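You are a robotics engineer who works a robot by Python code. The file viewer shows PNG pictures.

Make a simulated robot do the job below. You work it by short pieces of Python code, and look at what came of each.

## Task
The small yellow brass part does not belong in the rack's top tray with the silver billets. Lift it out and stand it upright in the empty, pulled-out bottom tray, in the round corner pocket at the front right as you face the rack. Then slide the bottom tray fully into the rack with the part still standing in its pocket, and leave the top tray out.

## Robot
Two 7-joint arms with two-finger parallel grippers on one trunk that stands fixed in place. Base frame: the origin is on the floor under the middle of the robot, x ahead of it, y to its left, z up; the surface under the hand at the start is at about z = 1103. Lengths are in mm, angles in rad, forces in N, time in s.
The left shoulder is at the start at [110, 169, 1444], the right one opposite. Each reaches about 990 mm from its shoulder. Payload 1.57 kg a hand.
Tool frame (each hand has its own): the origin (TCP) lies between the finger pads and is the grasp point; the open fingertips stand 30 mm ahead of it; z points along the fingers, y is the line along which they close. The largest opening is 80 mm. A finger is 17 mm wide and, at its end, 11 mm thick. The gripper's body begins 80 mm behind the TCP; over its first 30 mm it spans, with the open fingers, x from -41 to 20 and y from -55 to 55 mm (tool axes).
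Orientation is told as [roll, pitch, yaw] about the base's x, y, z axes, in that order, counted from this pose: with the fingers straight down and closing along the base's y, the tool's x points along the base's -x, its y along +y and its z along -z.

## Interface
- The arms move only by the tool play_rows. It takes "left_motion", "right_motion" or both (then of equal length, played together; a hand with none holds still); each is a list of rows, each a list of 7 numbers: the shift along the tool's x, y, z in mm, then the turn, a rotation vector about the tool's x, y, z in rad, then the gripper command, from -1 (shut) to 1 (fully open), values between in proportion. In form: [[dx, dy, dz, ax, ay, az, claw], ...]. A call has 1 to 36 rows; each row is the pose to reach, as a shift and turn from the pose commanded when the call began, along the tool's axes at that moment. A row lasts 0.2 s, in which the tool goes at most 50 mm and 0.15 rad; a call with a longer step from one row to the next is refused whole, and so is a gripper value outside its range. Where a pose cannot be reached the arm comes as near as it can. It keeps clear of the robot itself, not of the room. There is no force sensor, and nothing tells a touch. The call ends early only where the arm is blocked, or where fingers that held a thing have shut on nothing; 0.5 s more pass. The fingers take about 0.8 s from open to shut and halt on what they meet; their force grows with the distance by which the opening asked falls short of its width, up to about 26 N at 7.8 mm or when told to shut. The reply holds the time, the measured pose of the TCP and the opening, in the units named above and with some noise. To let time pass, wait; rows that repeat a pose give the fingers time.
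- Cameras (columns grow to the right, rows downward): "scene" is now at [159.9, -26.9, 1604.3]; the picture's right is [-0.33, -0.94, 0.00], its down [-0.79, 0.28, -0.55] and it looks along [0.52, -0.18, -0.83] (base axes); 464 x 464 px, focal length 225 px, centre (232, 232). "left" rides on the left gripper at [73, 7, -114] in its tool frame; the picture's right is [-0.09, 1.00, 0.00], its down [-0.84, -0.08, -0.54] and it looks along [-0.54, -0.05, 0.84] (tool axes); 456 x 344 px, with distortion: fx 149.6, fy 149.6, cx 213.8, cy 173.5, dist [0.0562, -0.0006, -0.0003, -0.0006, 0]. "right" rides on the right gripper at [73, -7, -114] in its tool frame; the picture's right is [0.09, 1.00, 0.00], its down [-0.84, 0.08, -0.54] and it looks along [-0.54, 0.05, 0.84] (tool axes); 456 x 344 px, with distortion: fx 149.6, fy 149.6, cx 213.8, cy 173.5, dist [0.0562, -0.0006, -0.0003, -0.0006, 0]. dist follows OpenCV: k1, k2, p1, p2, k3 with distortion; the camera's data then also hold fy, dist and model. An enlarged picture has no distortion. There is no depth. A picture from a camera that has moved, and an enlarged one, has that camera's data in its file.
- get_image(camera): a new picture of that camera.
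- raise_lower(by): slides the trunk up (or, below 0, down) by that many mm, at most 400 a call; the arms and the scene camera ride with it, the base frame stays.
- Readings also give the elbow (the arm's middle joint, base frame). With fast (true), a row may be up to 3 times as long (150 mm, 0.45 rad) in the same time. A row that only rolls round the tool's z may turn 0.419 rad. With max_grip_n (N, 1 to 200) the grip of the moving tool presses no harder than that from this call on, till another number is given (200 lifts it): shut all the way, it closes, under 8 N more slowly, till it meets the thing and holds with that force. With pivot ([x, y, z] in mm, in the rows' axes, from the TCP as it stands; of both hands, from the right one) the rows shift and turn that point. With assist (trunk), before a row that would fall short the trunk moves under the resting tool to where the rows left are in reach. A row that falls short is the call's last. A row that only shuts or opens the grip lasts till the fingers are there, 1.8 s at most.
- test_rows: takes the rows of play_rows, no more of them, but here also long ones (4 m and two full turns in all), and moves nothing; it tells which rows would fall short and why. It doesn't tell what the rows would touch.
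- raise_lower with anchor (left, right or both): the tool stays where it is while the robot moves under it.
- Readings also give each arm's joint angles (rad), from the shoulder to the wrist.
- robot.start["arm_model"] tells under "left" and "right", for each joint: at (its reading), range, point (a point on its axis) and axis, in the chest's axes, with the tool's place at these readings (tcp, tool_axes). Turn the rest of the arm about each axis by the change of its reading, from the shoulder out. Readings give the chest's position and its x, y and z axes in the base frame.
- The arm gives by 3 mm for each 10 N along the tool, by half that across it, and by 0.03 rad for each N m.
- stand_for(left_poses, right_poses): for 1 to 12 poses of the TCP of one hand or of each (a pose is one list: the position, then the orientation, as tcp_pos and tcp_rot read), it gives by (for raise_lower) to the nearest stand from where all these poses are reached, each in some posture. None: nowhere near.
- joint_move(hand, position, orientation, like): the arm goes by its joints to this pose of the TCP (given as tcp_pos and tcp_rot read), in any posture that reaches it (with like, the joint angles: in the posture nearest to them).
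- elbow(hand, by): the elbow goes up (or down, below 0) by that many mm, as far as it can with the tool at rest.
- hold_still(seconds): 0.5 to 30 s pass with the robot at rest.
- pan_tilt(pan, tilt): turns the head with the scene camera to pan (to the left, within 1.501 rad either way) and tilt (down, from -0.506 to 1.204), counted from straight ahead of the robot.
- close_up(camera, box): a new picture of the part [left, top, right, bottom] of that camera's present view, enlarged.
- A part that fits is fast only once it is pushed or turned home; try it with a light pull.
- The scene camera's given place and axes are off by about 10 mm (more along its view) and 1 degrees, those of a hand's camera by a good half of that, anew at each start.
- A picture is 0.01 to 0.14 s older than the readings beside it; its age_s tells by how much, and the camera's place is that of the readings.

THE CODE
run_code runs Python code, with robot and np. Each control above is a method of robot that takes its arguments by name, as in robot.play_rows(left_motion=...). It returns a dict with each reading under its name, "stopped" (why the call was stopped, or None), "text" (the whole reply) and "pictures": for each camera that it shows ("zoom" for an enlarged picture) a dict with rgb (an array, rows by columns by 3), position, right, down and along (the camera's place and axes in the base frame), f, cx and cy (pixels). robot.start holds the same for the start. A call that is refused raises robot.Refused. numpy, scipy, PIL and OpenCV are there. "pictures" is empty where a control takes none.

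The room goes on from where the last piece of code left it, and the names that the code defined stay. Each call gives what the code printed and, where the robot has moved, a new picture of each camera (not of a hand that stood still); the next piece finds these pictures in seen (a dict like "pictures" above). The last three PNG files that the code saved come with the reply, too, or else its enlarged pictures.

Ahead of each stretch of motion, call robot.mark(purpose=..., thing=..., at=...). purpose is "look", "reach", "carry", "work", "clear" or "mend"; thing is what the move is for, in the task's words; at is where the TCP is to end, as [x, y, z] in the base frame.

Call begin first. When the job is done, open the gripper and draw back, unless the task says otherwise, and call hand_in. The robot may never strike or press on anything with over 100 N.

Request:
begin()

```text
The code runs in /workdir/runs/start0.
clock: 0.0
left_tcp_pos: [654.5, 170.1, 1185.7]
left_tcp_rot: [0.0, 0.002, 0.0]
left_width: 80.0
left_joint angles: [0.834, 0.644, -0.515, 0.086, 0.354, -0.691, 0.344]
left_elbow: [470.4, 235.6, 1403.8]
right_tcp_pos: [621.2, -355.9, 1186.9]
right_tcp_rot: [0.0, 0.001, 0.0]
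right_width: 80.1
right_joint angles: [1.187, 0.651, -0.515, 0.079, 0.372, -0.686, -0.009]
right_elbow: [426.8, -354.6, 1405.2]
trunk travel left (down, up): [-758.0, 132.0]
chest position: [4.7, 0.8, 1358.8]
chest axes: [[1.0, 0.0, -0.0032], [0.0, 1.0, 0.0005], [0.0032, -0.0005, 1.0]]
head pan, tilt: [-0.337, 0.983]
at 0 s; pictures: scene, right, left
```

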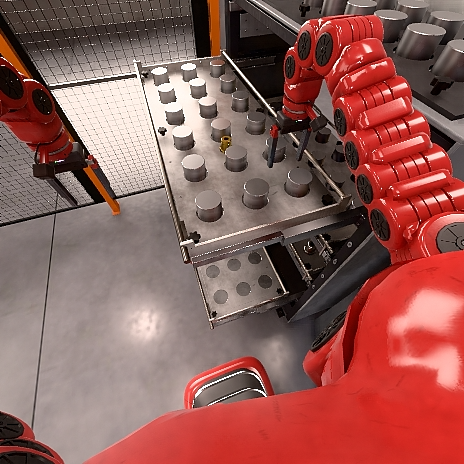

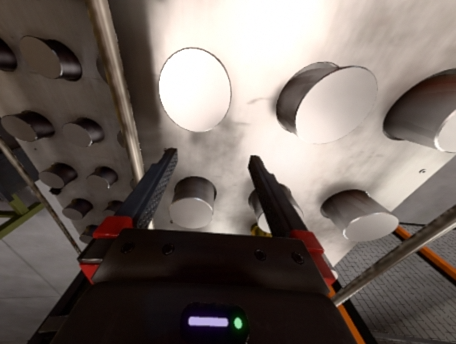

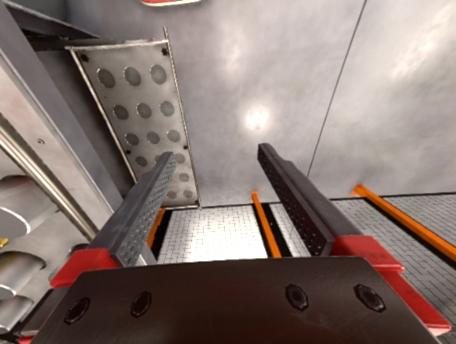

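```python
import json
from PIL import Image
s=robot.start
print(s.keys())
print(s['arm_model'])
for k,v in s['pictures'].items():
    print(k,{a:b for a,b in v.items() if a!='rgb'})
Z=[]
for box in ([120,40,360,280],[170,200,350,380],[195,115,255,175]):
    r=robot.close_up(camera='scene',box=box)
    p=r['pictures']['zoom']; Z.append(p)
    print(r['text']); print({a:b for a,b in p.items() if a!='rgb'},p['rgb'].shape)
```

```text
dict_keys(['stopped', 'text', 'clock', 'left_tcp_pos', 'left_tcp_rot', 'left_width', 'left_joint angles', 'left_elbow', 'right_tcp_pos', 'right_tcp_rot', 'right_width', 'right_joint angles', 'right_elbow', 'trunk travel left (down, up)', 'chest position', 'chest axes', 'head pan, tilt', 'pictures', 'arm_model'])
{'left': {'at': [0.83357, 0.6442, -0.51505, 0.08482, 0.3536, -0.69115, 0.34331], 'range': [[-2.46091, 2.46091], [-0.41888, 0.64577], [-0.62832, 0.62832], [-0.29671, 0.64577], [-2.86234, 2.86234], [-0.68068, 0.68068], [-3.00197, 3.00197]], 'point': [[105.4, 170.0, 85.8], [166.2, 236.5, -61.1], [254.8, 292.0, -22.7], [465.6, 234.4, 46.6], [513.0, 217.5, 74.6], [646.0, 170.0, 46.4], [646.3, 170.0, -13.6]], 'axis': [[-0.0032, 0.0005, 1.0], [2.2212, -2.0165, 0.0081], [-0.4819, -0.5233, 1.8692], [-0.6276, -3.7592, -1.2142], [-0.8229, 0.2943, -0.4859], [-1.0088, -2.8253, -0.003], [-0.0049, 0.0007, 1.0]], 'slides': [False, False, False, False, False, False, False], 'tcp': [647.1, 169.9, -168.6], 'tool_axes': [[-1.0, -0.0004, -0.0049], [-0.0004, 1.0, -0.0007], [0.0049, -0.0007, -1.0]]}, 'right': {'at': [1.1877, 0.65118, -0.51487, 0.07924, 0.37193, -0.68661, -0.0096], 'range': [[-2.46091, 2.46091], [-0.41888, 0.64577], [-0.62832, 0.62832], [-0.29671, 0.64577], [-2.86234, 2.86234], [-0.68068, 0.68068], [-3.00197, 3.00197]], 'point': [[105.4, -168.7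, 86.0], [139.6, -252.6, -59.9], [203.1, -334.7, -19.5], [420.9, -353.2, 50.3], [471.6, -353.7, 77.6], [612.9, -355.1, 48.2], [613.2, -355.1, -11.8]], 'axis': [[0.0032, -0.0005, -1.0], [-2.7825, -1.1215, -0.0084], [0.2852, -0.6937, -1.854], [-0.7265, -3.7194, 1.2799], [0.8801, -0.0086, 0.4747], [-0.0293, -2.9999, 0.0002], [0.0056, -0.0001, -1.0]], 'slides': [False, False, False, False, False, False, False], 'tcp': [614.1, -355.1, -166.8], 'tool_axes': [[-1.0, 0.0002, -0.0056], [0.0002, 1.0, -0.0001], [0.0056, -0.0001, -1.0]]}}
scene {'position': array([ 159.9,  -26.9, 1604.3]), 'right': array([-3.312e-01, -9.436e-01,  6.000e-04]), 'down': array([-0.7869,  0.2758, -0.552 ]), 'along': array([ 0.5206, -0.1833, -0.8339]), 'f': 225.3, 'cx': 232.0, 'cy': 232.0, 'age_s': 0.037}
right {'position': array([ 548.2, -361.4, 1300.8]), 'right': array([-9.120e-02,  9.959e-01, -8.000e-04]), 'down': array([0.837 , 0.0771, 0.5417]), 'along': array([ 0.5396,  0.0488, -0.8405]), 'f': 149.6, 'cx': 213.8, 'cy': 173.5, 'fy': 149.6, 'dist': array([ 0.0562, -0.0006, -0.0003, -0.0006,  0.    ]), 'model': 'radial', 'age_s': 0.044}
left {'position': array([ 582.2,  176. , 1298.5]), 'right': array([ 9.140e-02,  9.958e-01, -2.000e-04]), 'down': array([ 0.8376, -0.0768,  0.541 ]), 'along': array([ 0.5387, -0.0496, -0.841 ]), 'f': 149.6, 'cx': 213.8, 'cy': 173.5, 'fy': 149.6, 'dist': array([ 0.0562, -0.0006, -0.0003, -0.0006,  0.    ]), 'model': 'radial', 'age_s': 0.041}
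1.93 times; it has an f, cx and cy of its own
{'position': array([ 159.9,  -26.9, 1604.3]), 'right': array([-3.312e-01, -9.436e-01,  6.000e-04]), 'down': array([-0.7869,  0.2758, -0.552 ]), 'along': array([ 0.5206, -0.1833, -0.8339]), 'f': 435.5, 'cx': 216.5, 'cy': 371.2, 'age_s': 0.037} (464, 464, 3)
2.58 times; it has an f, cx and cy of its own
{'position': array([ 159.9,  -26.9, 1604.3]), 'right': array([-3.312e-01, -9.436e-01,  6.000e-04]), 'down': array([-0.7869,  0.2758, -0.552 ]), 'along': array([ 0.5206, -0.1833, -0.8339]), 'f': 580.7, 'cx': 159.8, 'cy': 82.5, 'age_s': 0.037} (464, 464, 3)
7.73 times; it has an f, cx and cy of its own
{'position': array([ 159.9,  -26.9, 1604.3]), 'right': array([-3.312e-01, -9.436e-01,  6.000e-04]), 'down': array([-0.7869,  0.2758, -0.552 ]), 'along': array([ 0.5206, -0.1833, -0.8339]), 'f': 1742.2, 'cx': 286.1, 'cy': 904.8, 'age_s': 0.037} (464, 464, 3)
at 0 s; pictures: 002_zoom.png, 003_zoom.png, 004_zoom.png
```

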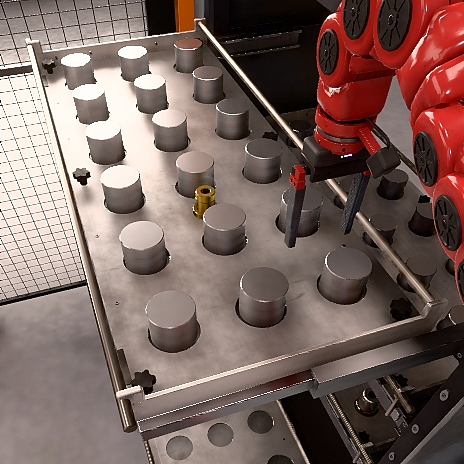

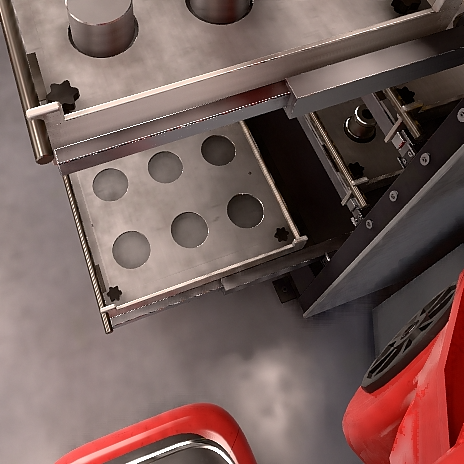

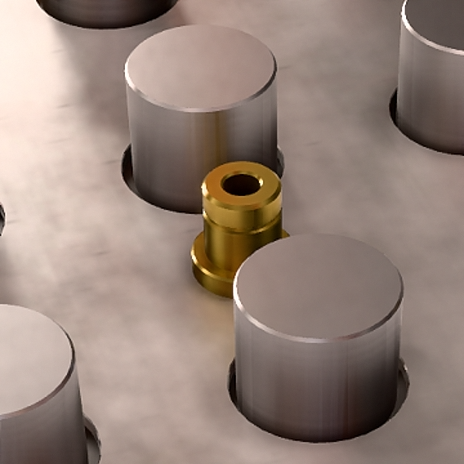

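```python
def info(p): return {a:b for a,b in p.items() if a!='rgb'}
def zoom(cam,box):
    r=robot.close_up(camera=cam,box=box)
    p=r['pictures']['zoom']; print(r['text'],info(p),p['rgb'].shape); return p
L1=zoom('left',[40,10,250,220])
L2=zoom('left',[0,100,170,344])
R1=zoom('right',[180,140,340,290])
```

```text
1.73 times; it has an f, cx and cy of its own {'position': array([ 582.2,  176. , 1298.5]), 'right': array([ 9.140e-02,  9.958e-01, -2.000e-04]), 'down': array([ 0.8376, -0.0768,  0.541 ]), 'along': array([ 0.5387, -0.0496, -0.841 ]), 'f': 259.3, 'cx': 337.3, 'cy': 266.8, 'age_s': 0.041} (347, 456, 3)
1.50 times; it has an f, cx and cy of its own {'position': array([ 582.2,  176. , 1298.5]), 'right': array([ 9.140e-02,  9.958e-01, -2.000e-04]), 'down': array([ 0.8376, -0.0768,  0.541 ]), 'along': array([ 0.5387, -0.0496, -0.841 ]), 'f': 223.7, 'cx': 328.0, 'cy': 107.8, 'age_s': 0.041} (347, 456, 3)
2.38 times; it has an f, cx and cy of its own {'position': array([ 548.2, -361.4, 1300.8]), 'right': array([-9.120e-02,  9.959e-01, -8.000e-04]), 'down': array([0.837 , 0.0771, 0.5417]), 'along': array([ 0.5396,  0.0488, -0.8405]), 'f': 355.4, 'cx': 123.5, 'cy': 79.1, 'age_s': 0.044} (347, 456, 3)
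at 0 s; pictures: 005_zoom.png, 006_zoom.png, 007_zoom.png
```

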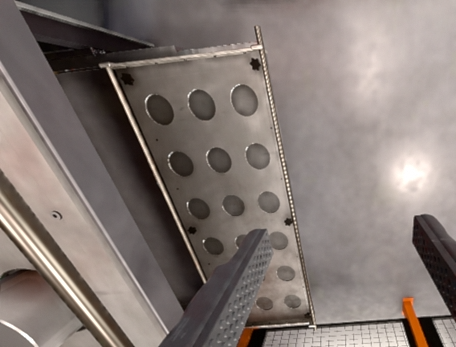

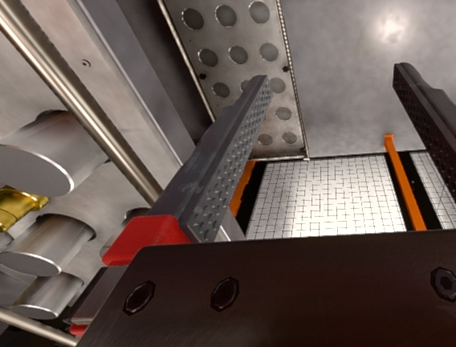

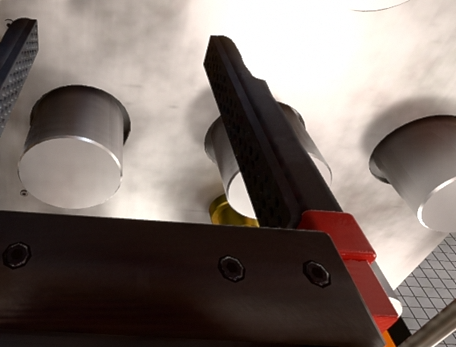

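```python
import cv2
np.set_printoptions(precision=3,suppress=True,linewidth=160)
def ray(p,u,v):
    if 'dist' in p and p['dist'] is not None:
        K=np.array([[p['f'],0,p['cx']],[0,p.get('fy',p['f']),p['cy']],[0,0,1.]])
        x,y=cv2.undistortPoints(np.array([[[u,v]]],float),K,np.array(p['dist']))[0,0]
    else:
        x=(u-p['cx'])/p['f'];y=(v-p['cy'])/p['f']
    d=np.array(p['along'])+x*np.array(p['right'])+y*np.array(p['down'])
    return np.array(p['position'],float),d/np.linalg.norm(d)
def atz(p,u,v,z):
    o,d=ray(p,u,v); return o+d*(z-o[2])/d[2]
def tri(*obs):
    A=np.zeros((3,3));b=np.zeros(3);rs=[]
    for p,u,v in obs:
        o,d=ray(p,u,v);M=np.eye(3)-np.outer(d,d);A+=M;b+=M@o;rs.append((o,M))
    X=np.linalg.solve(A,b)
    return X,[round(float(np.linalg.norm(M@(X-o))),1) for o,M in rs]
def proj(p,X):
    X=np.array(X,float)-p['position']
    x=X@p['right'];y=X@p['down'];z=X@p['along']
    x=x/z;y=y/z
    if 'dist' in p and p['dist'] is not None:
        k1,k2,p1,p2,k3=p['dist'];r2=x*x+y*y;c=1+k1*r2+k2*r2*r2
        x,y=x*c+2*p1*x*y+p2*(r2+2*x*x),y*c+p1*(r2+2*y*y)+2*p2*x*y
    return np.stack([p['f']*x+p['cx'],p.get('fy',p['f'])*y+p['cy']],-1)
for n,a,b in [('FR',(131,249),(244,100)),('mid',(189,229),(202,104)),('back',(245,210),(159,109)),('FR2',(110,185),(257,156)),('mid2',(165,167),(218,160)),('back2',(218,150),(180,163)),('knobF',(114,293),(255,64)),('knobB',(282,234),(127,79)),('handle end',(108,332),(257,27))]:
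    print(n,tri((Z[1],*a),(L1,*b)))
print('part base',atz(Z[2],240,262,1103),'top',atz(Z[2],241,183,1148))
for n,a in [('b FR',(174,333)),('b mid',(263,307)),('b back',(344,287)),('b F2',(146,258)),('b mid2',(225,238)),('b mid3',(196,183)),('hand0',(130,428)),('hand1',(30,42))]:
    print(n,atz(Z[0],*a,1103))
Za=zoom('scene',[195,270,265,340])
La=zoom('left',[125,20,195,100])
Zb=zoom('scene',[250,190,380,340])
```

```text
FR (array([ 553.461, -102.799,  360.11 ]), [4.8, 4.8])
mid (array([ 552.642, -235.479,  359.858]), [3.1, 3.1])
back (array([ 552.355, -370.064,  362.375]), [4.5, 4.5])
FR2 (array([ 711.5  , -103.09 ,  361.764]), [6.1, 6.1])
mid2 (array([ 711.196, -236.818,  364.945]), [6.0, 6.0])
back2 (array([ 709.408, -369.021,  366.597]), [4.5, 4.5])
knobF (array([473.375, -42.05 , 376.86 ]), [5.5, 5.5])
knobB (array([ 472.683, -421.073,  373.262]), [5.0, 5.0])
handle end (array([401.868, -10.69 , 399.198]), [6.5, 6.5])
part base [ 811.886 -233.775 1103.   ] top [ 804.662 -232.83  1148.   ]
b FR [ 556.8   -100.548 1103.   ]
b mid [ 560.453 -243.226 1103.   ]
b back [ 556.924 -380.553 1103.   ]
b F2 [ 725.261 -101.121 1103.   ]
b mid2 [ 728.856 -242.533 1103.   ]
b mid3 [ 897.681 -244.188 1103.   ]
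hand0 [ 427.562   -4.717 1103.   ]
hand1 [1671.715  -12.098 1103.   ]
6.63 times; it has an f, cx and cy of its own {'position': array([ 159.9,  -26.9, 1604.3]), 'right': array([-0.331, -0.944,  0.001]), 'down': array([-0.787,  0.276, -0.552]), 'along': array([ 0.521, -0.183, -0.834]), 'f': 1493.3, 'cx': 245.3, 'cy': -251.9, 'age_s': 0.037} (464, 464, 3)
4.66 times; it has an f, cx and cy of its own {'position': array([ 582.2,  176. , 1298.5]), 'right': array([ 0.091,  0.996, -0.   ]), 'down': array([ 0.838, -0.077,  0.541]), 'along': array([ 0.539, -0.05 , -0.841]), 'f': 697.2, 'cx': 469.7, 'cy': 678.4, 'age_s': 0.041} (347, 456, 3)
3.09 times; it has an f, cx and cy of its own {'position': array([ 159.9,  -26.9, 1604.3]), 'right': array([-0.331, -0.944,  0.001]), 'down': array([-0.787,  0.276, -0.552]), 'along': array([ 0.521, -0.183, -0.834]), 'f': 696.9, 'cx': -24.7, 'cy': 129.9, 'age_s': 0.037} (464, 464, 3)
at 0 s; pictures: 008_zoom.png, 009_zoom.png, 010_zoom.png
```

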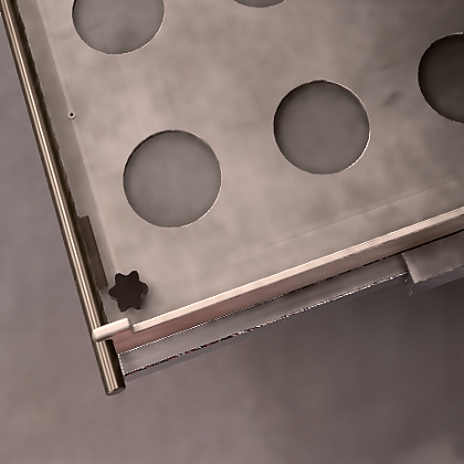

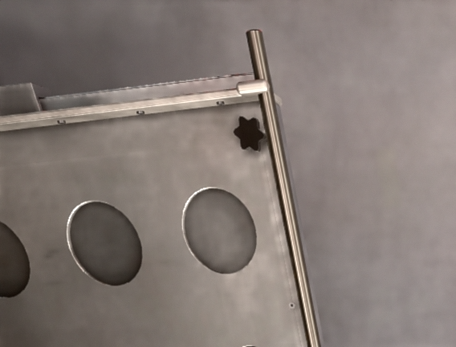

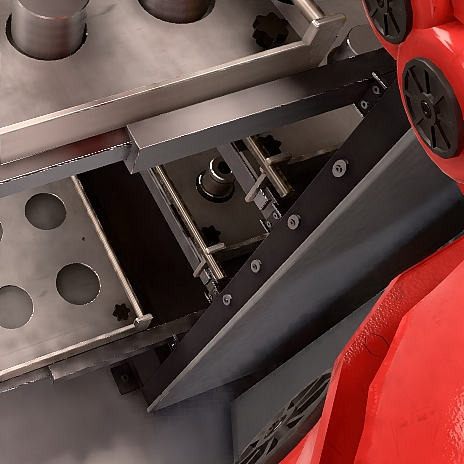

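```python
from scipy.spatial.transform import Rotation as Rot
from scipy.optimize import least_squares
R0=np.diag([-1.,1,-1])
def Rof(rpy): return Rot.from_euler('xyz',rpy).as_matrix()@R0
def rpyof(R): return Rot.from_matrix(R@R0).as_euler('xyz')
def rx(a): c,s=np.cos(a),np.sin(a); return np.array([[1,0,0],[0,c,-s],[0,s,c]])
def ry(a): c,s=np.cos(a),np.sin(a); return np.array([[c,0,s],[0,1,0],[-s,0,c]])
def rz(a): c,s=np.cos(a),np.sin(a); return np.array([[c,-s,0],[s,c,0],[0,0,1]])
LS=57.6
def fk_chest(q,hand):
    sg=1 if hand=='left' else -1
    p=np.array([105.4,170.0 if sg>0 else -168.7,85.9]);pts=[p]
    R=ry(-0.0032)@rz(sg*q[0]); dn=np.array([0,0,-1.])
    p=p+R@dn*84.6;pts.append(p)
    for i in range(3): R=R@ry(-q[1]);p=p+R@dn*LS;pts.append(p)
    for i in range(2): R=R@rx(sg*q[2]);p=p+R@dn*LS;pts.append(p)
    for i in range(4): R=R@ry(-q[3]);p=p+R@dn*LS;pts.append(p)
    R=R@rz(sg*q[4]);p=p+R@dn*54.5;pts.append(p)
    for L in (LS,LS,60): R=R@ry(-q[5]);p=p+R@dn*L;pts.append(p)
    R=R@rz(sg*q[6]);p=p+R@dn*155;pts.append(p)
    return np.array(pts),R@R0
for h in ('left','right'):
    m=s['arm_model'][h]
    P,R=fk_chest(m['at'],h)
    print(P[[0,3,5,9,10,13,14,15]]-np.array(m['point']+[m['tcp']]));print(R.T, m['tool_axes'])
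Zc=zoom('scene',[258,120,322,184])
Zd=zoom('scene',[290,225,345,280])
Ze=zoom('scene',[220,0,464,200])
```

```text
[[ 0.     0.     0.1  ]
 [ 0.11   0.064  0.488]
 [ 0.123  0.082  0.503]
 [ 0.212  0.017  0.549]
 [ 0.216 -0.052  0.526]
 [ 0.188  0.001  0.444]
 [ 0.171 -0.013  0.445]
 [ 0.102  0.051  0.447]]
[[-1.    -0.    -0.005]
 [-0.     1.    -0.   ]
 [ 0.005 -0.    -1.   ]] [[-1.0, -0.0004, -0.0049], [-0.0004, 1.0, -0.0007], [0.0049, -0.0007, -1.0]]
[[ 0.     0.    -0.1  ]
 [ 0.076  0.007  0.219]
 [ 0.11   0.016  0.257]
 [ 0.155 -0.027  0.232]
 [ 0.149 -0.026  0.275]
 [ 0.115  0.019  0.215]
 [ 0.151  0.036  0.216]
 [ 0.121  0.079  0.219]]
[[-1.     0.    -0.006]
 [ 0.     1.     0.   ]
 [ 0.006  0.    -1.   ]] [[-1.0, 0.0002, -0.0056], [0.0002, 1.0, -0.0001], [0.0056, -0.0001, -1.0]]
7.25 times; it has an f, cx and cy of its own {'position': array([ 159.9,  -26.9, 1604.3]), 'right': array([-0.331, -0.944,  0.001]), 'down': array([-0.787,  0.276, -0.552]), 'along': array([ 0.521, -0.183, -0.834]), 'f': 1633.3, 'cx': -188.5, 'cy': 812.0, 'age_s': 0.037} (464, 464, 3)
8.44 times; it has an f, cx and cy of its own {'position': array([ 159.9,  -26.9, 1604.3]), 'right': array([-0.331, -0.944,  0.001]), 'down': array([-0.787,  0.276, -0.552]), 'along': array([ 0.521, -0.183, -0.834]), 'f': 1900.5, 'cx': -489.3, 'cy': 59.1, 'age_s': 0.037} (464, 464, 3)
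1.90 times; it has an f, cx and cy of its own {'position': array([ 159.9,  -26.9, 1604.3]), 'right': array([-0.331, -0.944,  0.001]), 'down': array([-0.787,  0.276, -0.552]), 'along': array([ 0.521, -0.183, -0.834]), 'f': 428.4, 'cx': 22.8, 'cy': 441.2, 'age_s': 0.037} (464, 464, 3)
at 0 s; pictures: 011_zoom.png, 012_zoom.png, 013_zoom.png
```

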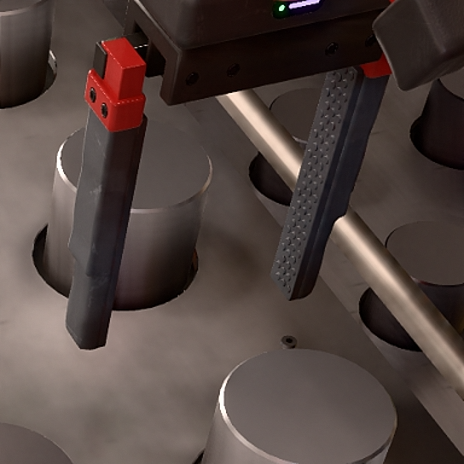

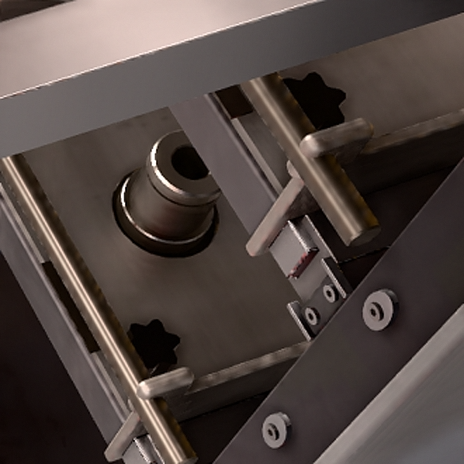

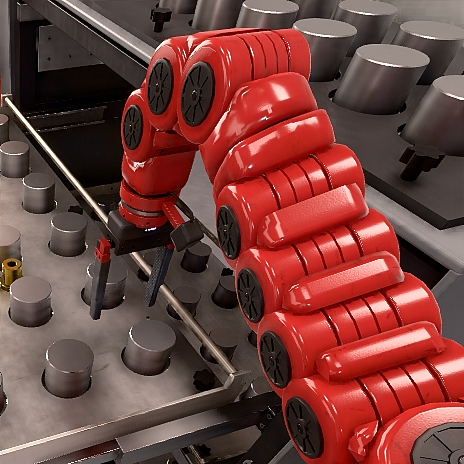

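```python
for X,uv in [((612.7,-304.9,1156.9),(82,349)),((612.7,-315.9,1156.9),(105,345)),((612.7,-395.9,1156.9),(288,299)),((612.7,-406.9,1156.9),(309,294)),((629.7,-395.9,1156.9),(272,277))]:
    print(proj(Zc,X),uv,atz(Zc,*uv,X[2])-X)
Zf=zoom('scene',[35,150,130,225])
Ra=zoom('right',[140,20,420,250])
Zg=zoom('scene',[185,135,325,230])
for X in [(646,170.1+40,1155.7),(646,170.1-40,1155.7)]: print(proj(Zf,X))
for X in [(612.7,-315.9,1156.9),(612.7,-395.9,1156.9)]: print(proj(Ra,X))
```

```text
[ 88.972 351.508] (82, 349) [2.191 2.054 0.   ]
[113.744 345.423] (105, 345) [1.295 3.257 0.   ]
[289.458 302.264] (288, 299) [ 1.906 -0.393  0.   ]
[313.025 296.476] (309, 294) [1.821 0.841 0.   ]
[269.867 276.964] (272, 277) [-0.434 -0.807  0.   ]
4.88 times; it has an f, cx and cy of its own {'position': array([ 159.9,  -26.9, 1604.3]), 'right': array([-0.331, -0.944,  0.001]), 'down': array([-0.787,  0.276, -0.552]), 'along': array([ 0.521, -0.183, -0.834]), 'f': 1100.3, 'cx': 962.2, 'cy': 449.3, 'age_s': 0.037} (464, 464, 3)
1.58 times; it has an f, cx and cy of its own {'position': array([ 548.2, -361.4, 1300.8]), 'right': array([-0.091,  0.996, -0.001]), 'down': array([0.837, 0.077, 0.542]), 'along': array([ 0.54 ,  0.049, -0.841]), 'f': 236.6, 'cx': 135.5, 'cy': 228.5, 'age_s': 0.044} (347, 456, 3)
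3.31 times; it has an f, cx and cy of its own {'position': array([ 159.9,  -26.9, 1604.3]), 'right': array([-0.331, -0.944,  0.001]), 'down': array([-0.787,  0.276, -0.552]), 'along': array([ 0.521, -0.183, -0.834]), 'f': 746.6, 'cx': 155.8, 'cy': 396.1, 'age_s': 0.037} (464, 464, 3)
[236.66  318.253]
[393.25  280.893]
[194.729 197.862]
[ 73.88  187.614]
at 0 s; pictures: 014_zoom.png, 015_zoom.png, 016_zoom.png
```

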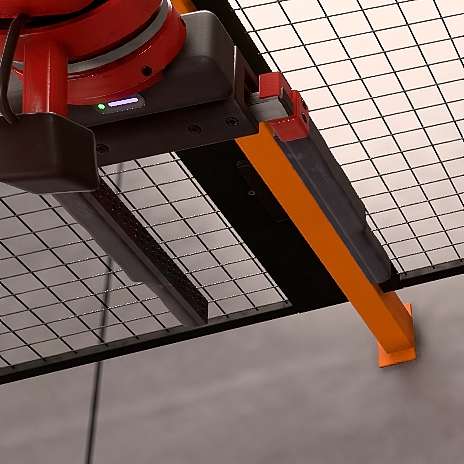

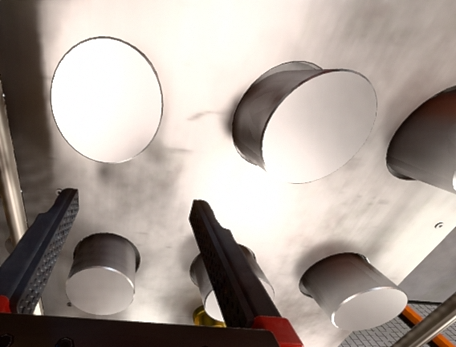

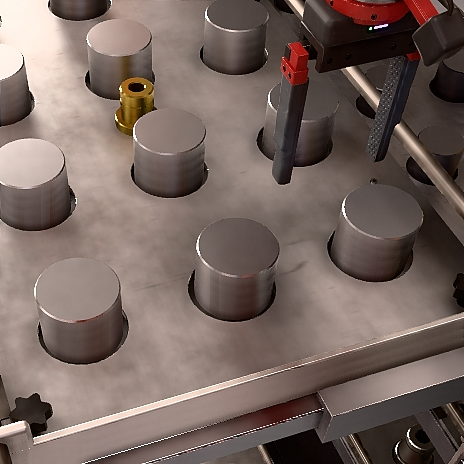

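```python
for n,a,b in [('back top',(383,210),(106,99)),('mid top',(238,246),(320,126)),('r2 front',(31,163),(369,309)),('r2 back',(302,100),(100,290)),('screw',(373,181),(68,304))]:
    print(n,tri((Zg,*a),(Ra,*b)))
def circ(p,pts,z):
    P=np.array([atz(p,u,v,z)[:2] for u,v in pts])
    A=np.c_[2*P,np.ones(len(P))];c=np.linalg.lstsq(A,(P**2).sum(1),rcond=None)[0]
    r=np.sqrt(c[2]+c[:2]@c[:2]);return c[:2],2*r,np.abs(np.linalg.norm(P-c[:2],axis=1)-r).max()
Zp=zoom('scene',[210,128,242,160])
im=Image.fromarray(Zp['rgb']).resize((928,928),Image.LANCZOS);im.save('part.png')
Lp=zoom('left',[0,215,50,275])
Image.fromarray(Lp['rgb']).resize((912,694),Image.LANCZOS).save('partL.png')
Rp=zoom('right',[235,205,295,250])
Image.fromarray(Rp['rgb']).resize((912,694),Image.LANCZOS).save('partR.png')
```

```text
back top (array([ 560.186, -376.971, 1152.091]), [0.2, 0.2])
mid top (array([ 565.267, -245.108, 1145.279]), [2.2, 2.2])
r2 front (array([ 728.13 , -104.475, 1143.347]), [2.6, 2.6])
r2 back (array([ 721.58 , -378.589, 1149.137]), [4.3, 4.3])
screw (array([ 568.886, -359.232, 1234.904]), [40.7, 40.7])
14.50 times; it has an f, cx and cy of its own {'position': array([ 159.9,  -26.9, 1604.3]), 'right': array([-0.331, -0.944,  0.001]), 'down': array([-0.787,  0.276, -0.552]), 'along': array([ 0.521, -0.183, -0.834]), 'f': 3266.5, 'cx': 319.0, 'cy': 1508.0, 'age_s': 0.037} (464, 464, 3)
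6.17 times; it has an f, cx and cy of its own {'position': array([ 582.2,  176. , 1298.5]), 'right': array([ 0.091,  0.996, -0.   ]), 'down': array([ 0.838, -0.077,  0.541]), 'along': array([ 0.539, -0.05 , -0.841]), 'f': 923.5, 'cx': 1296.5, 'cy': -233.9, 'age_s': 0.041} (347, 456, 3)
7.74 times; it has an f, cx and cy of its own {'position': array([ 548.2, -361.4, 1300.8]), 'right': array([-0.091,  0.996, -0.001]), 'down': array([0.837, 0.077, 0.542]), 'along': array([ 0.54 ,  0.049, -0.841]), 'f': 1158.5, 'cx': -162.3, 'cy': -238.7, 'age_s': 0.044} (347, 456, 3)
at 0 s; pictures: part.png, partL.png, partR.png
```

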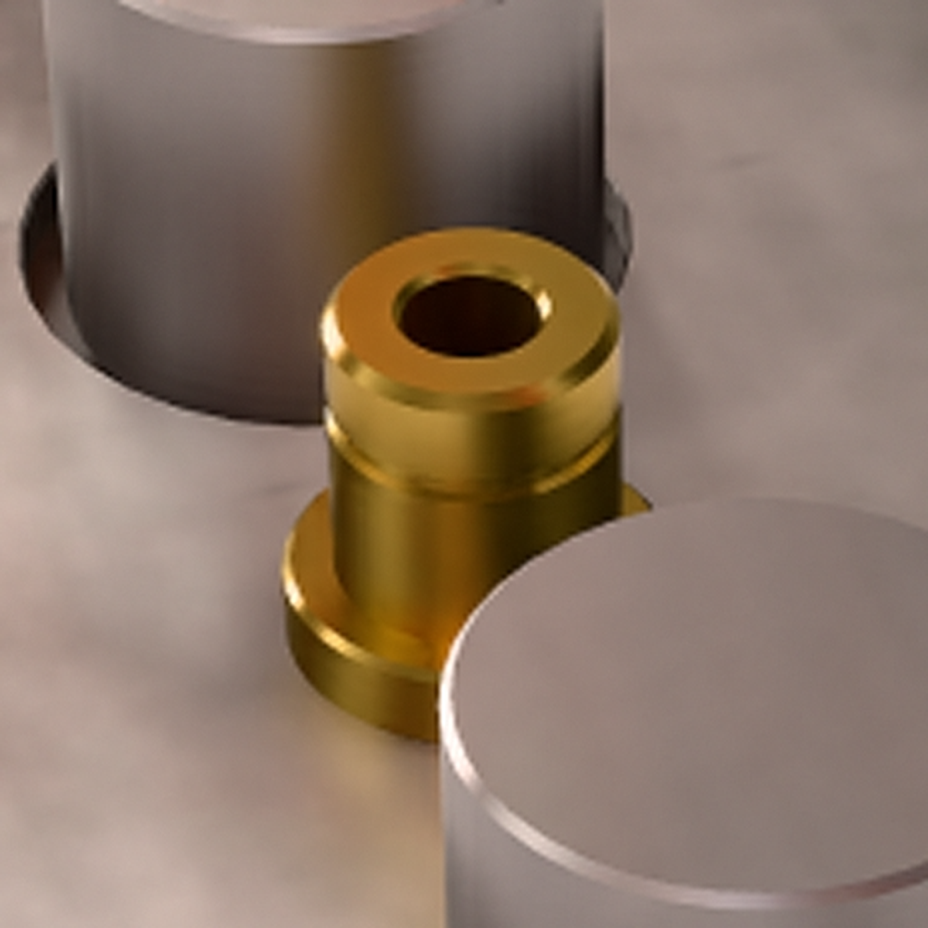

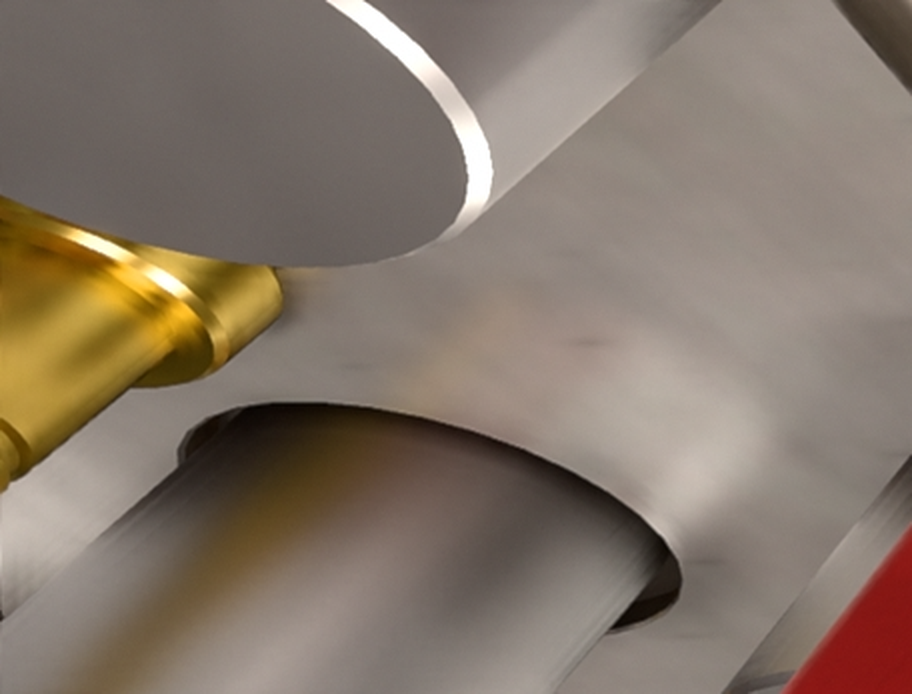

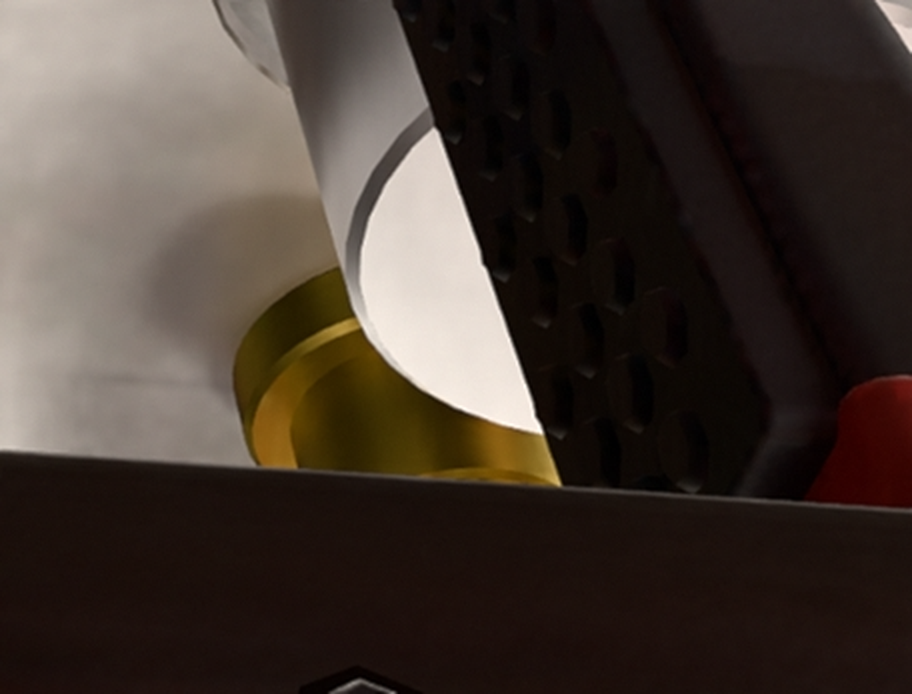

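```python
h2=lambda L:[(u/2,v/2) for u,v in L]
for zp in (1095,1103):
    print('zp',zp)
    print('flange bottom',circ(Zp,h2([(286,635),(300,675),(340,712),(390,733),(435,741)]),zp))
    print('R flange bottom',circ(Rp,h2([(233,375),(240,340),(265,308),(300,284),(338,267)]),zp))
    print('pocket3',circ(Zp,h2([(20,245),(50,168),(60,335),(170,403),(300,424),(633,235),(607,175)]),zp))
    print('L pocket3',circ(Lp,h2([(178,455),(200,418),(290,402),(420,416),(550,460),(650,520),(682,580),(660,620),(615,632)]),zp))
    print('pocket FR',circ(Zg,[(38,325),(50,352),(85,364),(118,350),(128,325)],zp))
    print('pocket mid',circ(Zg,[(188,285),(198,308),(235,322),(268,308),(277,285)],zp))
    print('R pocket mid',circ(Ra,[(232,125),(245,88),(275,66),(300,61),(322,68),(240,155),(262,169)],zp))
    print('pocket r2f',circ(Zg,[(0,215),(15,227),(35,230),(62,222),(76,200),(70,188)],zp))
    print('R pocket r2f',circ(Ra,[(300,278),(310,260),(335,252),(360,257),(305,290)],zp))
for z in (1150,1155,1160):
    print(z,circ(Zp,h2([(322,325),(622,320),(480,415),(370,393),(580,390)]),z),circ(Zp,h2([(470,227),(480,393),(333,310),(610,305)]),z))
for z in (1110,1115,1120): print(z,circ(Zp,h2([(283,575),(310,630),(370,667),(435,682),(325,492),(650,505)]),z))
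for tilt in (0,0.2,0.3,0.4,0.5,0.6):
    print(tilt,Rof([0,-tilt,0])[:,2],robot.stand_for(right_poses=[[810,-234,1145,0,-tilt,0],[810,-234,1230,0,-tilt,0]])['text'])
```

```text
zp 1095
flange bottom (array([ 818.084, -235.386]), np.float64(43.6110918325046), np.float64(0.02892704698768611))
R flange bottom (array([ 807.665, -239.152]), np.float64(42.644416699934176), np.float64(0.0957656349481617))
pocket3 (array([ 900.26, -243.98]), np.float64(79.17121527535681), np.float64(0.4613696303499566))
L pocket3 (array([ 908.964, -287.362]), np.float64(85.65308326115688), np.float64(0.5408028541085201))
pocket FR (array([ 566.677, -103.207]), np.float64(78.52691858162996), np.float64(1.0499845351158967))
pocket mid (array([ 566.927, -243.455]), np.float64(80.56708405677159), np.float64(1.0132180513928049))
R pocket mid (array([ 567.11 , -243.305]), np.float64(78.17447697715679), np.float64(1.5203923819959329))
pocket r2f (array([ 732.995, -103.725]), np.float64(76.6962209395147), np.float64(0.45238045485908884))
R pocket r2f (array([ 720.769, -117.593]), np.float64(66.59621805372196), np.float64(2.116243947842136))
zp 1103
flange bottom (array([ 807.745, -232.111]), np.float64(42.92605602922869), np.float64(0.02847266575897578))
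R flange bottom (array([ 797.579, -243.904]), np.float64(40.98671342689871), np.float64(0.0920429669168179))
pocket3 (array([ 888.631, -240.57 ]), np.float64(77.92760694591078), np.float64(0.4541225126418311))
L pocket3 (array([ 896.118, -269.146]), np.float64(82.28588588479901), np.float64(0.5195427910549668))
pocket FR (array([ 560.288, -102.008]), np.float64(77.29343075785007), np.float64(1.033491552037269))
pocket mid (array([ 560.534, -240.054]), np.float64(79.30154965178102), np.float64(0.9973025901474486))
R pocket mid (array([ 566.375, -247.895]), np.float64(75.13562461654237), np.float64(1.4612906373234722))
pocket r2f (array([ 723.993, -102.519]), np.float64(75.49148941091998), np.float64(0.445274537636962))
R pocket r2f (array([ 714.061, -127.07 ]), np.float64(64.00744378528202), np.float64(2.0339798487820957))
1150 (array([ 799.062, -231.454]), np.float64(34.4853991804293), np.float64(0.24040407305134792)) (array([ 801.774, -232.234]), np.float64(31.70286311980128), np.float64(0.0719490559798075))
1155 (array([ 792.027, -229.203]), np.float64(34.105854835607545), np.float64(0.23775819943750776)) (array([ 794.709, -229.974]), np.float64(31.3539432087634), np.float64(0.07115718877212629))
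1160 (array([ 784.993, -226.951]), np.float64(33.726310490675594), np.float64(0.2351123258558161)) (array([ 787.645, -227.714]), np.float64(31.005023297706774), np.float64(0.07036532156202746))
1110 (array([ 810.137, -234.967]), np.float64(46.976899836108316), np.float64(0.288636911826611))
1115 (array([ 803.559, -232.863]), np.float64(46.50171371598048), np.float64(0.28571725866605036))
1120 (array([ 796.982, -230.758]), np.float64(46.02652759585866), np.float64(0.28279760550376665))
0 [ 0.  0. -1.] by: None
0.2 [ 0.199  0.    -0.98 ] by: None
0.3 [ 0.296  0.    -0.955] by: None
0.4 [ 0.389  0.    -0.921] by: 100.0
0.5 [ 0.479  0.    -0.878] by: 0.0
0.6 [ 0.565  0.    -0.825] by: 0.0
at 0 s; pictures: scene
```

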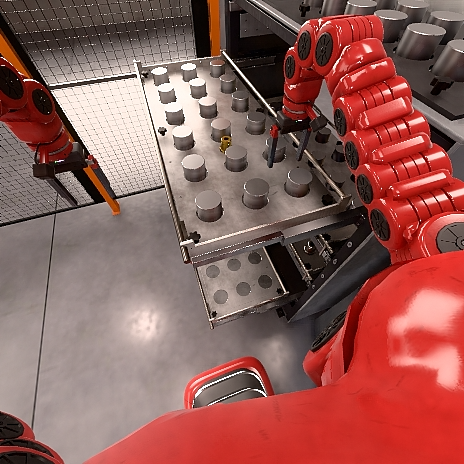

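```python
from scipy.interpolate import CubicSpline, PchipInterpolator
from scipy.spatial.transform import Slerp, RotationSpline
cmd={'right':(np.array(s['right_tcp_pos']),Rof([0,0,0])),'left':(np.array(s['left_tcp_pos']),Rof([0,0,0]))}
last=s
def rows_of(hand,poses,grip,base=None):
    p0,Rr=base or cmd[hand]
    g=np.broadcast_to(grip,(len(poses),))
    return [[*map(float,Rr.T@(p-p0)),*map(float,Rot.from_matrix(Rr.T@R).as_rotvec()),float(c)] for (p,R),c in zip(poses,g)]
def path(start,vias,vmax=35,wmax=0.11,ramp=3):
    W=[start]+list(vias)
    P=np.array([w[0] for w in W],float);Rs=Rot.from_matrix(np.array([w[1] for w in W]))
    d=np.maximum(np.linalg.norm(np.diff(P,axis=0),axis=1)/vmax,(Rs[:-1].inv()*Rs[1:]).magnitude()/wmax)
    t=np.r_[0,np.cumsum(d)]
    fp=PchipInterpolator(t,P);fr=Slerp(t,Rs)
    tt=np.linspace(0,t[-1],600);PP=fp(tt);RR=fr(tt)
    dd=np.maximum(np.linalg.norm(np.diff(PP,axis=0),axis=1)/vmax,(RR[:-1].inv()*RR[1:]).magnitude()/wmax)
    S=np.r_[0,np.cumsum(dd)]
    n=1
    while True:
        k=np.arange(n);v=np.minimum(1,np.minimum(k+1,n-k)/(ramp+0.5))
        if v.sum()>=S[-1]:break
        n+=1
    u=np.interp(np.cumsum(v)/v.sum()*S[-1],S,tt).clip(0,t[-1])
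    return [(fp(a),fr(a).as_matrix()) for a in u]
def show(r,hand='right'):
    print('t',r['clock'],'stopped',r['stopped'],'\n pos',r[hand+'_tcp_pos'],'rot',r[hand+'_tcp_rot'],'w',r[hand+'_width'],'\n q',r[hand+'_joint angles'],'elbow',r[hand+'_elbow'],'chest',r.get('chest position'),'cmd',cmd[hand][0])
def play(hand,poses,grip,**kw):
    global last
    r=robot.play_rows(**{hand+'_motion':rows_of(hand,poses,grip)},**kw)
    if r['stopped'] is None: cmd[hand]=(np.array(poses[-1][0],float),poses[-1][1])
    else:
        print(r['text']);cmd[hand]=(np.array(r[hand+'_tcp_pos']),Rof(r[hand+'_tcp_rot']))
    last=r;show(r,hand);return r
def test(hand,poses,grip=1):
    r=robot.test_rows(**{hand+'_motion':rows_of(hand,poses,grip)});print(r['text']);return r
Rg=Rof([0,-0.5,0])
grasp=np.array([798,-233,1146.]);pre=grasp-70*Rg[:,2]
pp=path(cmd['right'],[(np.array([655,-335,1212.]),Rof([0,-0.16,0])),(pre,Rg)])
for p,R in pp: print(p,rpyof(R))
r=test('right',pp+[(grasp,Rg),(grasp+[0,0,80],Rg)])
print(r.keys())
```

```text
[ 626.992 -352.757 1192.747] [ 0.    -0.028  0.   ]
[ 638.675 -345.881 1204.173] [ 0.    -0.084  0.   ]
[ 657.14  -333.464 1212.   ] [ 0.    -0.167  0.   ]
[ 681.853 -314.32  1211.923] [ 0.    -0.247  0.   ]
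[ 705.393 -293.752 1211.508] [ 0.    -0.322  0.   ]
[ 727.899 -272.073 1210.562] [ 0.    -0.391  0.   ]
[ 746.466 -252.794 1209.248] [ 0.    -0.447  0.   ]
[ 758.511 -239.649 1208.094] [ 0.    -0.483  0.   ]
[ 764.44  -233.    1207.431] [ 0.  -0.5  0. ]
every row is in reach
dict_keys(['stopped', 'text', 'every row is in reach', 'pictures'])
at 0 s; pictures: scene
```

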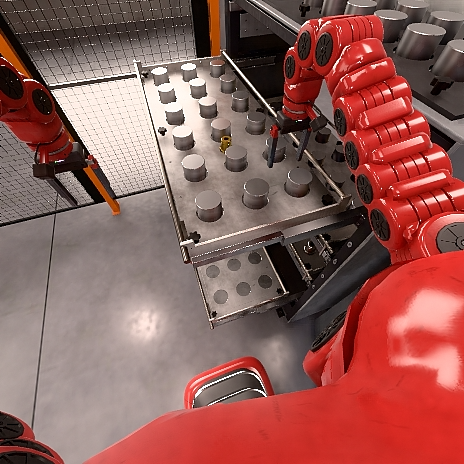

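```python
robot.mark(purpose='reach',thing='small yellow brass part',at=grasp.tolist())
r=play('right',pp,1)
print(r['pictures'].keys())
Rb=zoom('right',[130,90,300,240])
Zh=zoom('scene',[190,100,280,190])
```

```text
t 2.4 stopped None 
 pos [763.8, -233.1, 1208.5] rot [0.006, -0.496, -0.005] w 80.1 
 q [0.922, 0.555, -0.534, 0.152, 0.009, -0.576, 0.169] elbow [464.9, -267.6, 1355.1] chest [4.7, 1.0, 1358.5] cmd [ 764.44  -233.    1207.431]
dict_keys([])
2.34 times; it has an f, cx and cy of its own {'position': array([ 645.9, -238.8, 1274.5]), 'right': array([-0.082,  0.996, -0.039]), 'down': array([0.477, 0.073, 0.876]), 'along': array([ 0.875,  0.053, -0.481]), 'f': 350.8, 'cx': 225.0, 'cy': 192.3, 'age_s': 0.022} (347, 456, 3)
5.15 times; it has an f, cx and cy of its own {'position': array([ 159.9,  -26.6, 1604. ]), 'right': array([-0.331, -0.944,  0.001]), 'down': array([-0.787,  0.276, -0.552]), 'along': array([ 0.521, -0.183, -0.834]), 'f': 1161.4, 'cx': 216.5, 'cy': 680.5, 'age_s': 0.048} (464, 464, 3)
at 2 s; pictures: scene, right, 030_zoom.png, 031_zoom.png
```

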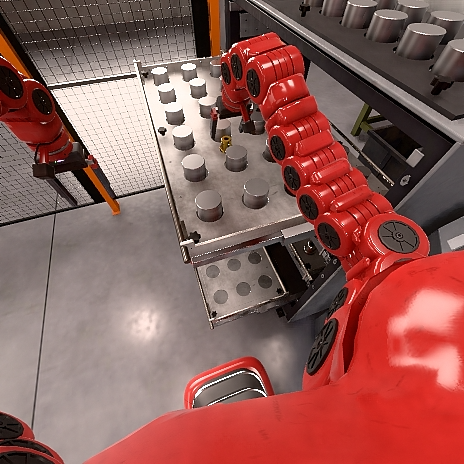

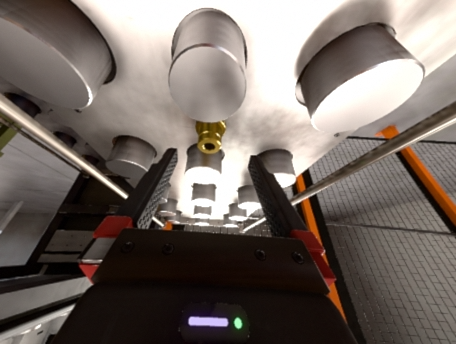

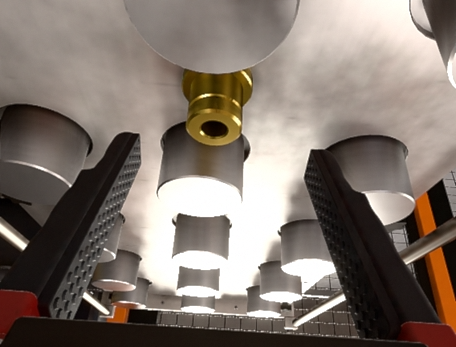

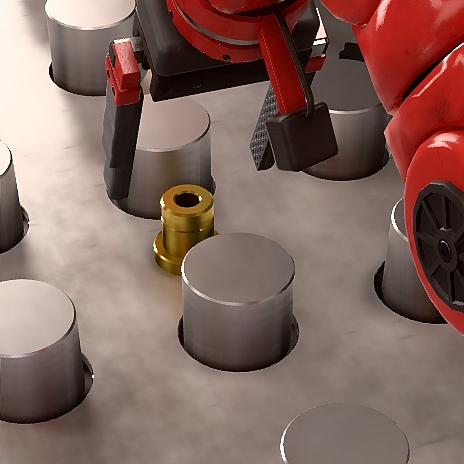

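```python
Rc=zoom('right',[180,110,240,160])
Image.fromarray(Rc['rgb']).resize((912,694),Image.LANCZOS).save('partR.png')
pm=np.array(last['right_tcp_pos']);Rm=Rof(last['right_tcp_rot'])
for t in [(8.5,41.5,30),(-8.5,41.5,30),(8.5,-41.5,30),(-8.5,-41.5,30)]:
    print(t,proj(Rb,pm+Rm@t),proj(Zh,pm+Rm@t))
print(tri((Zh,188,199),(Rb,214,128)))
for z in (1145,1150,1155): print(atz(Zh,188,199,z),atz(Rb,214,128,z))
Image.fromarray(Rb['rgb']).resize((1368,1041),Image.LANCZOS).save('Rb.png')
Zi=zoom('scene',[264,60,464,330])
Image.fromarray(Zi['rgb']).resize((928,928),Image.LANCZOS).save('Zi.png')
```

```text
7.02 times; it has an f, cx and cy of its own {'position': array([ 645.9, -238.8, 1274.5]), 'right': array([-0.082,  0.996, -0.039]), 'down': array([0.477, 0.073, 0.876]), 'along': array([ 0.875,  0.053, -0.481]), 'f': 1050.7, 'cx': 254.5, 'cy': 441.1, 'age_s': 0.022} (347, 456, 3)
(8.5, 41.5, 30) [315.213 145.191] [138.75  199.731]
(-8.5, 41.5, 30) [306.868 177.599] [130.827 173.648]
(8.5, -41.5, 30) [129.137 128.852] [267.075 173.728]
(-8.5, -41.5, 30) [131.063 163.052] [259.136 148.245]
(array([ 812.39 , -236.714, 1140.905]), [1.1, 1.1])
[ 808.47  -234.976 1145.   ] [ 805.624 -237.041 1145.   ]
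[ 801.405 -232.706 1150.   ] [ 799.458 -237.109 1150.   ]
[ 794.34  -230.436 1155.   ] [ 793.291 -237.177 1155.   ]
1.72 times; it has an f, cx and cy of its own {'position': array([ 159.9,  -26.6, 1604. ]), 'right': array([-0.331, -0.944,  0.001]), 'down': array([-0.787,  0.276, -0.552]), 'along': array([ 0.521, -0.183, -0.834]), 'f': 387.1, 'cx': 65.3, 'cy': 295.6, 'age_s': 0.048} (464, 464, 3)
at 2 s; pictures: partR.png, Rb.png, Zi.png
```

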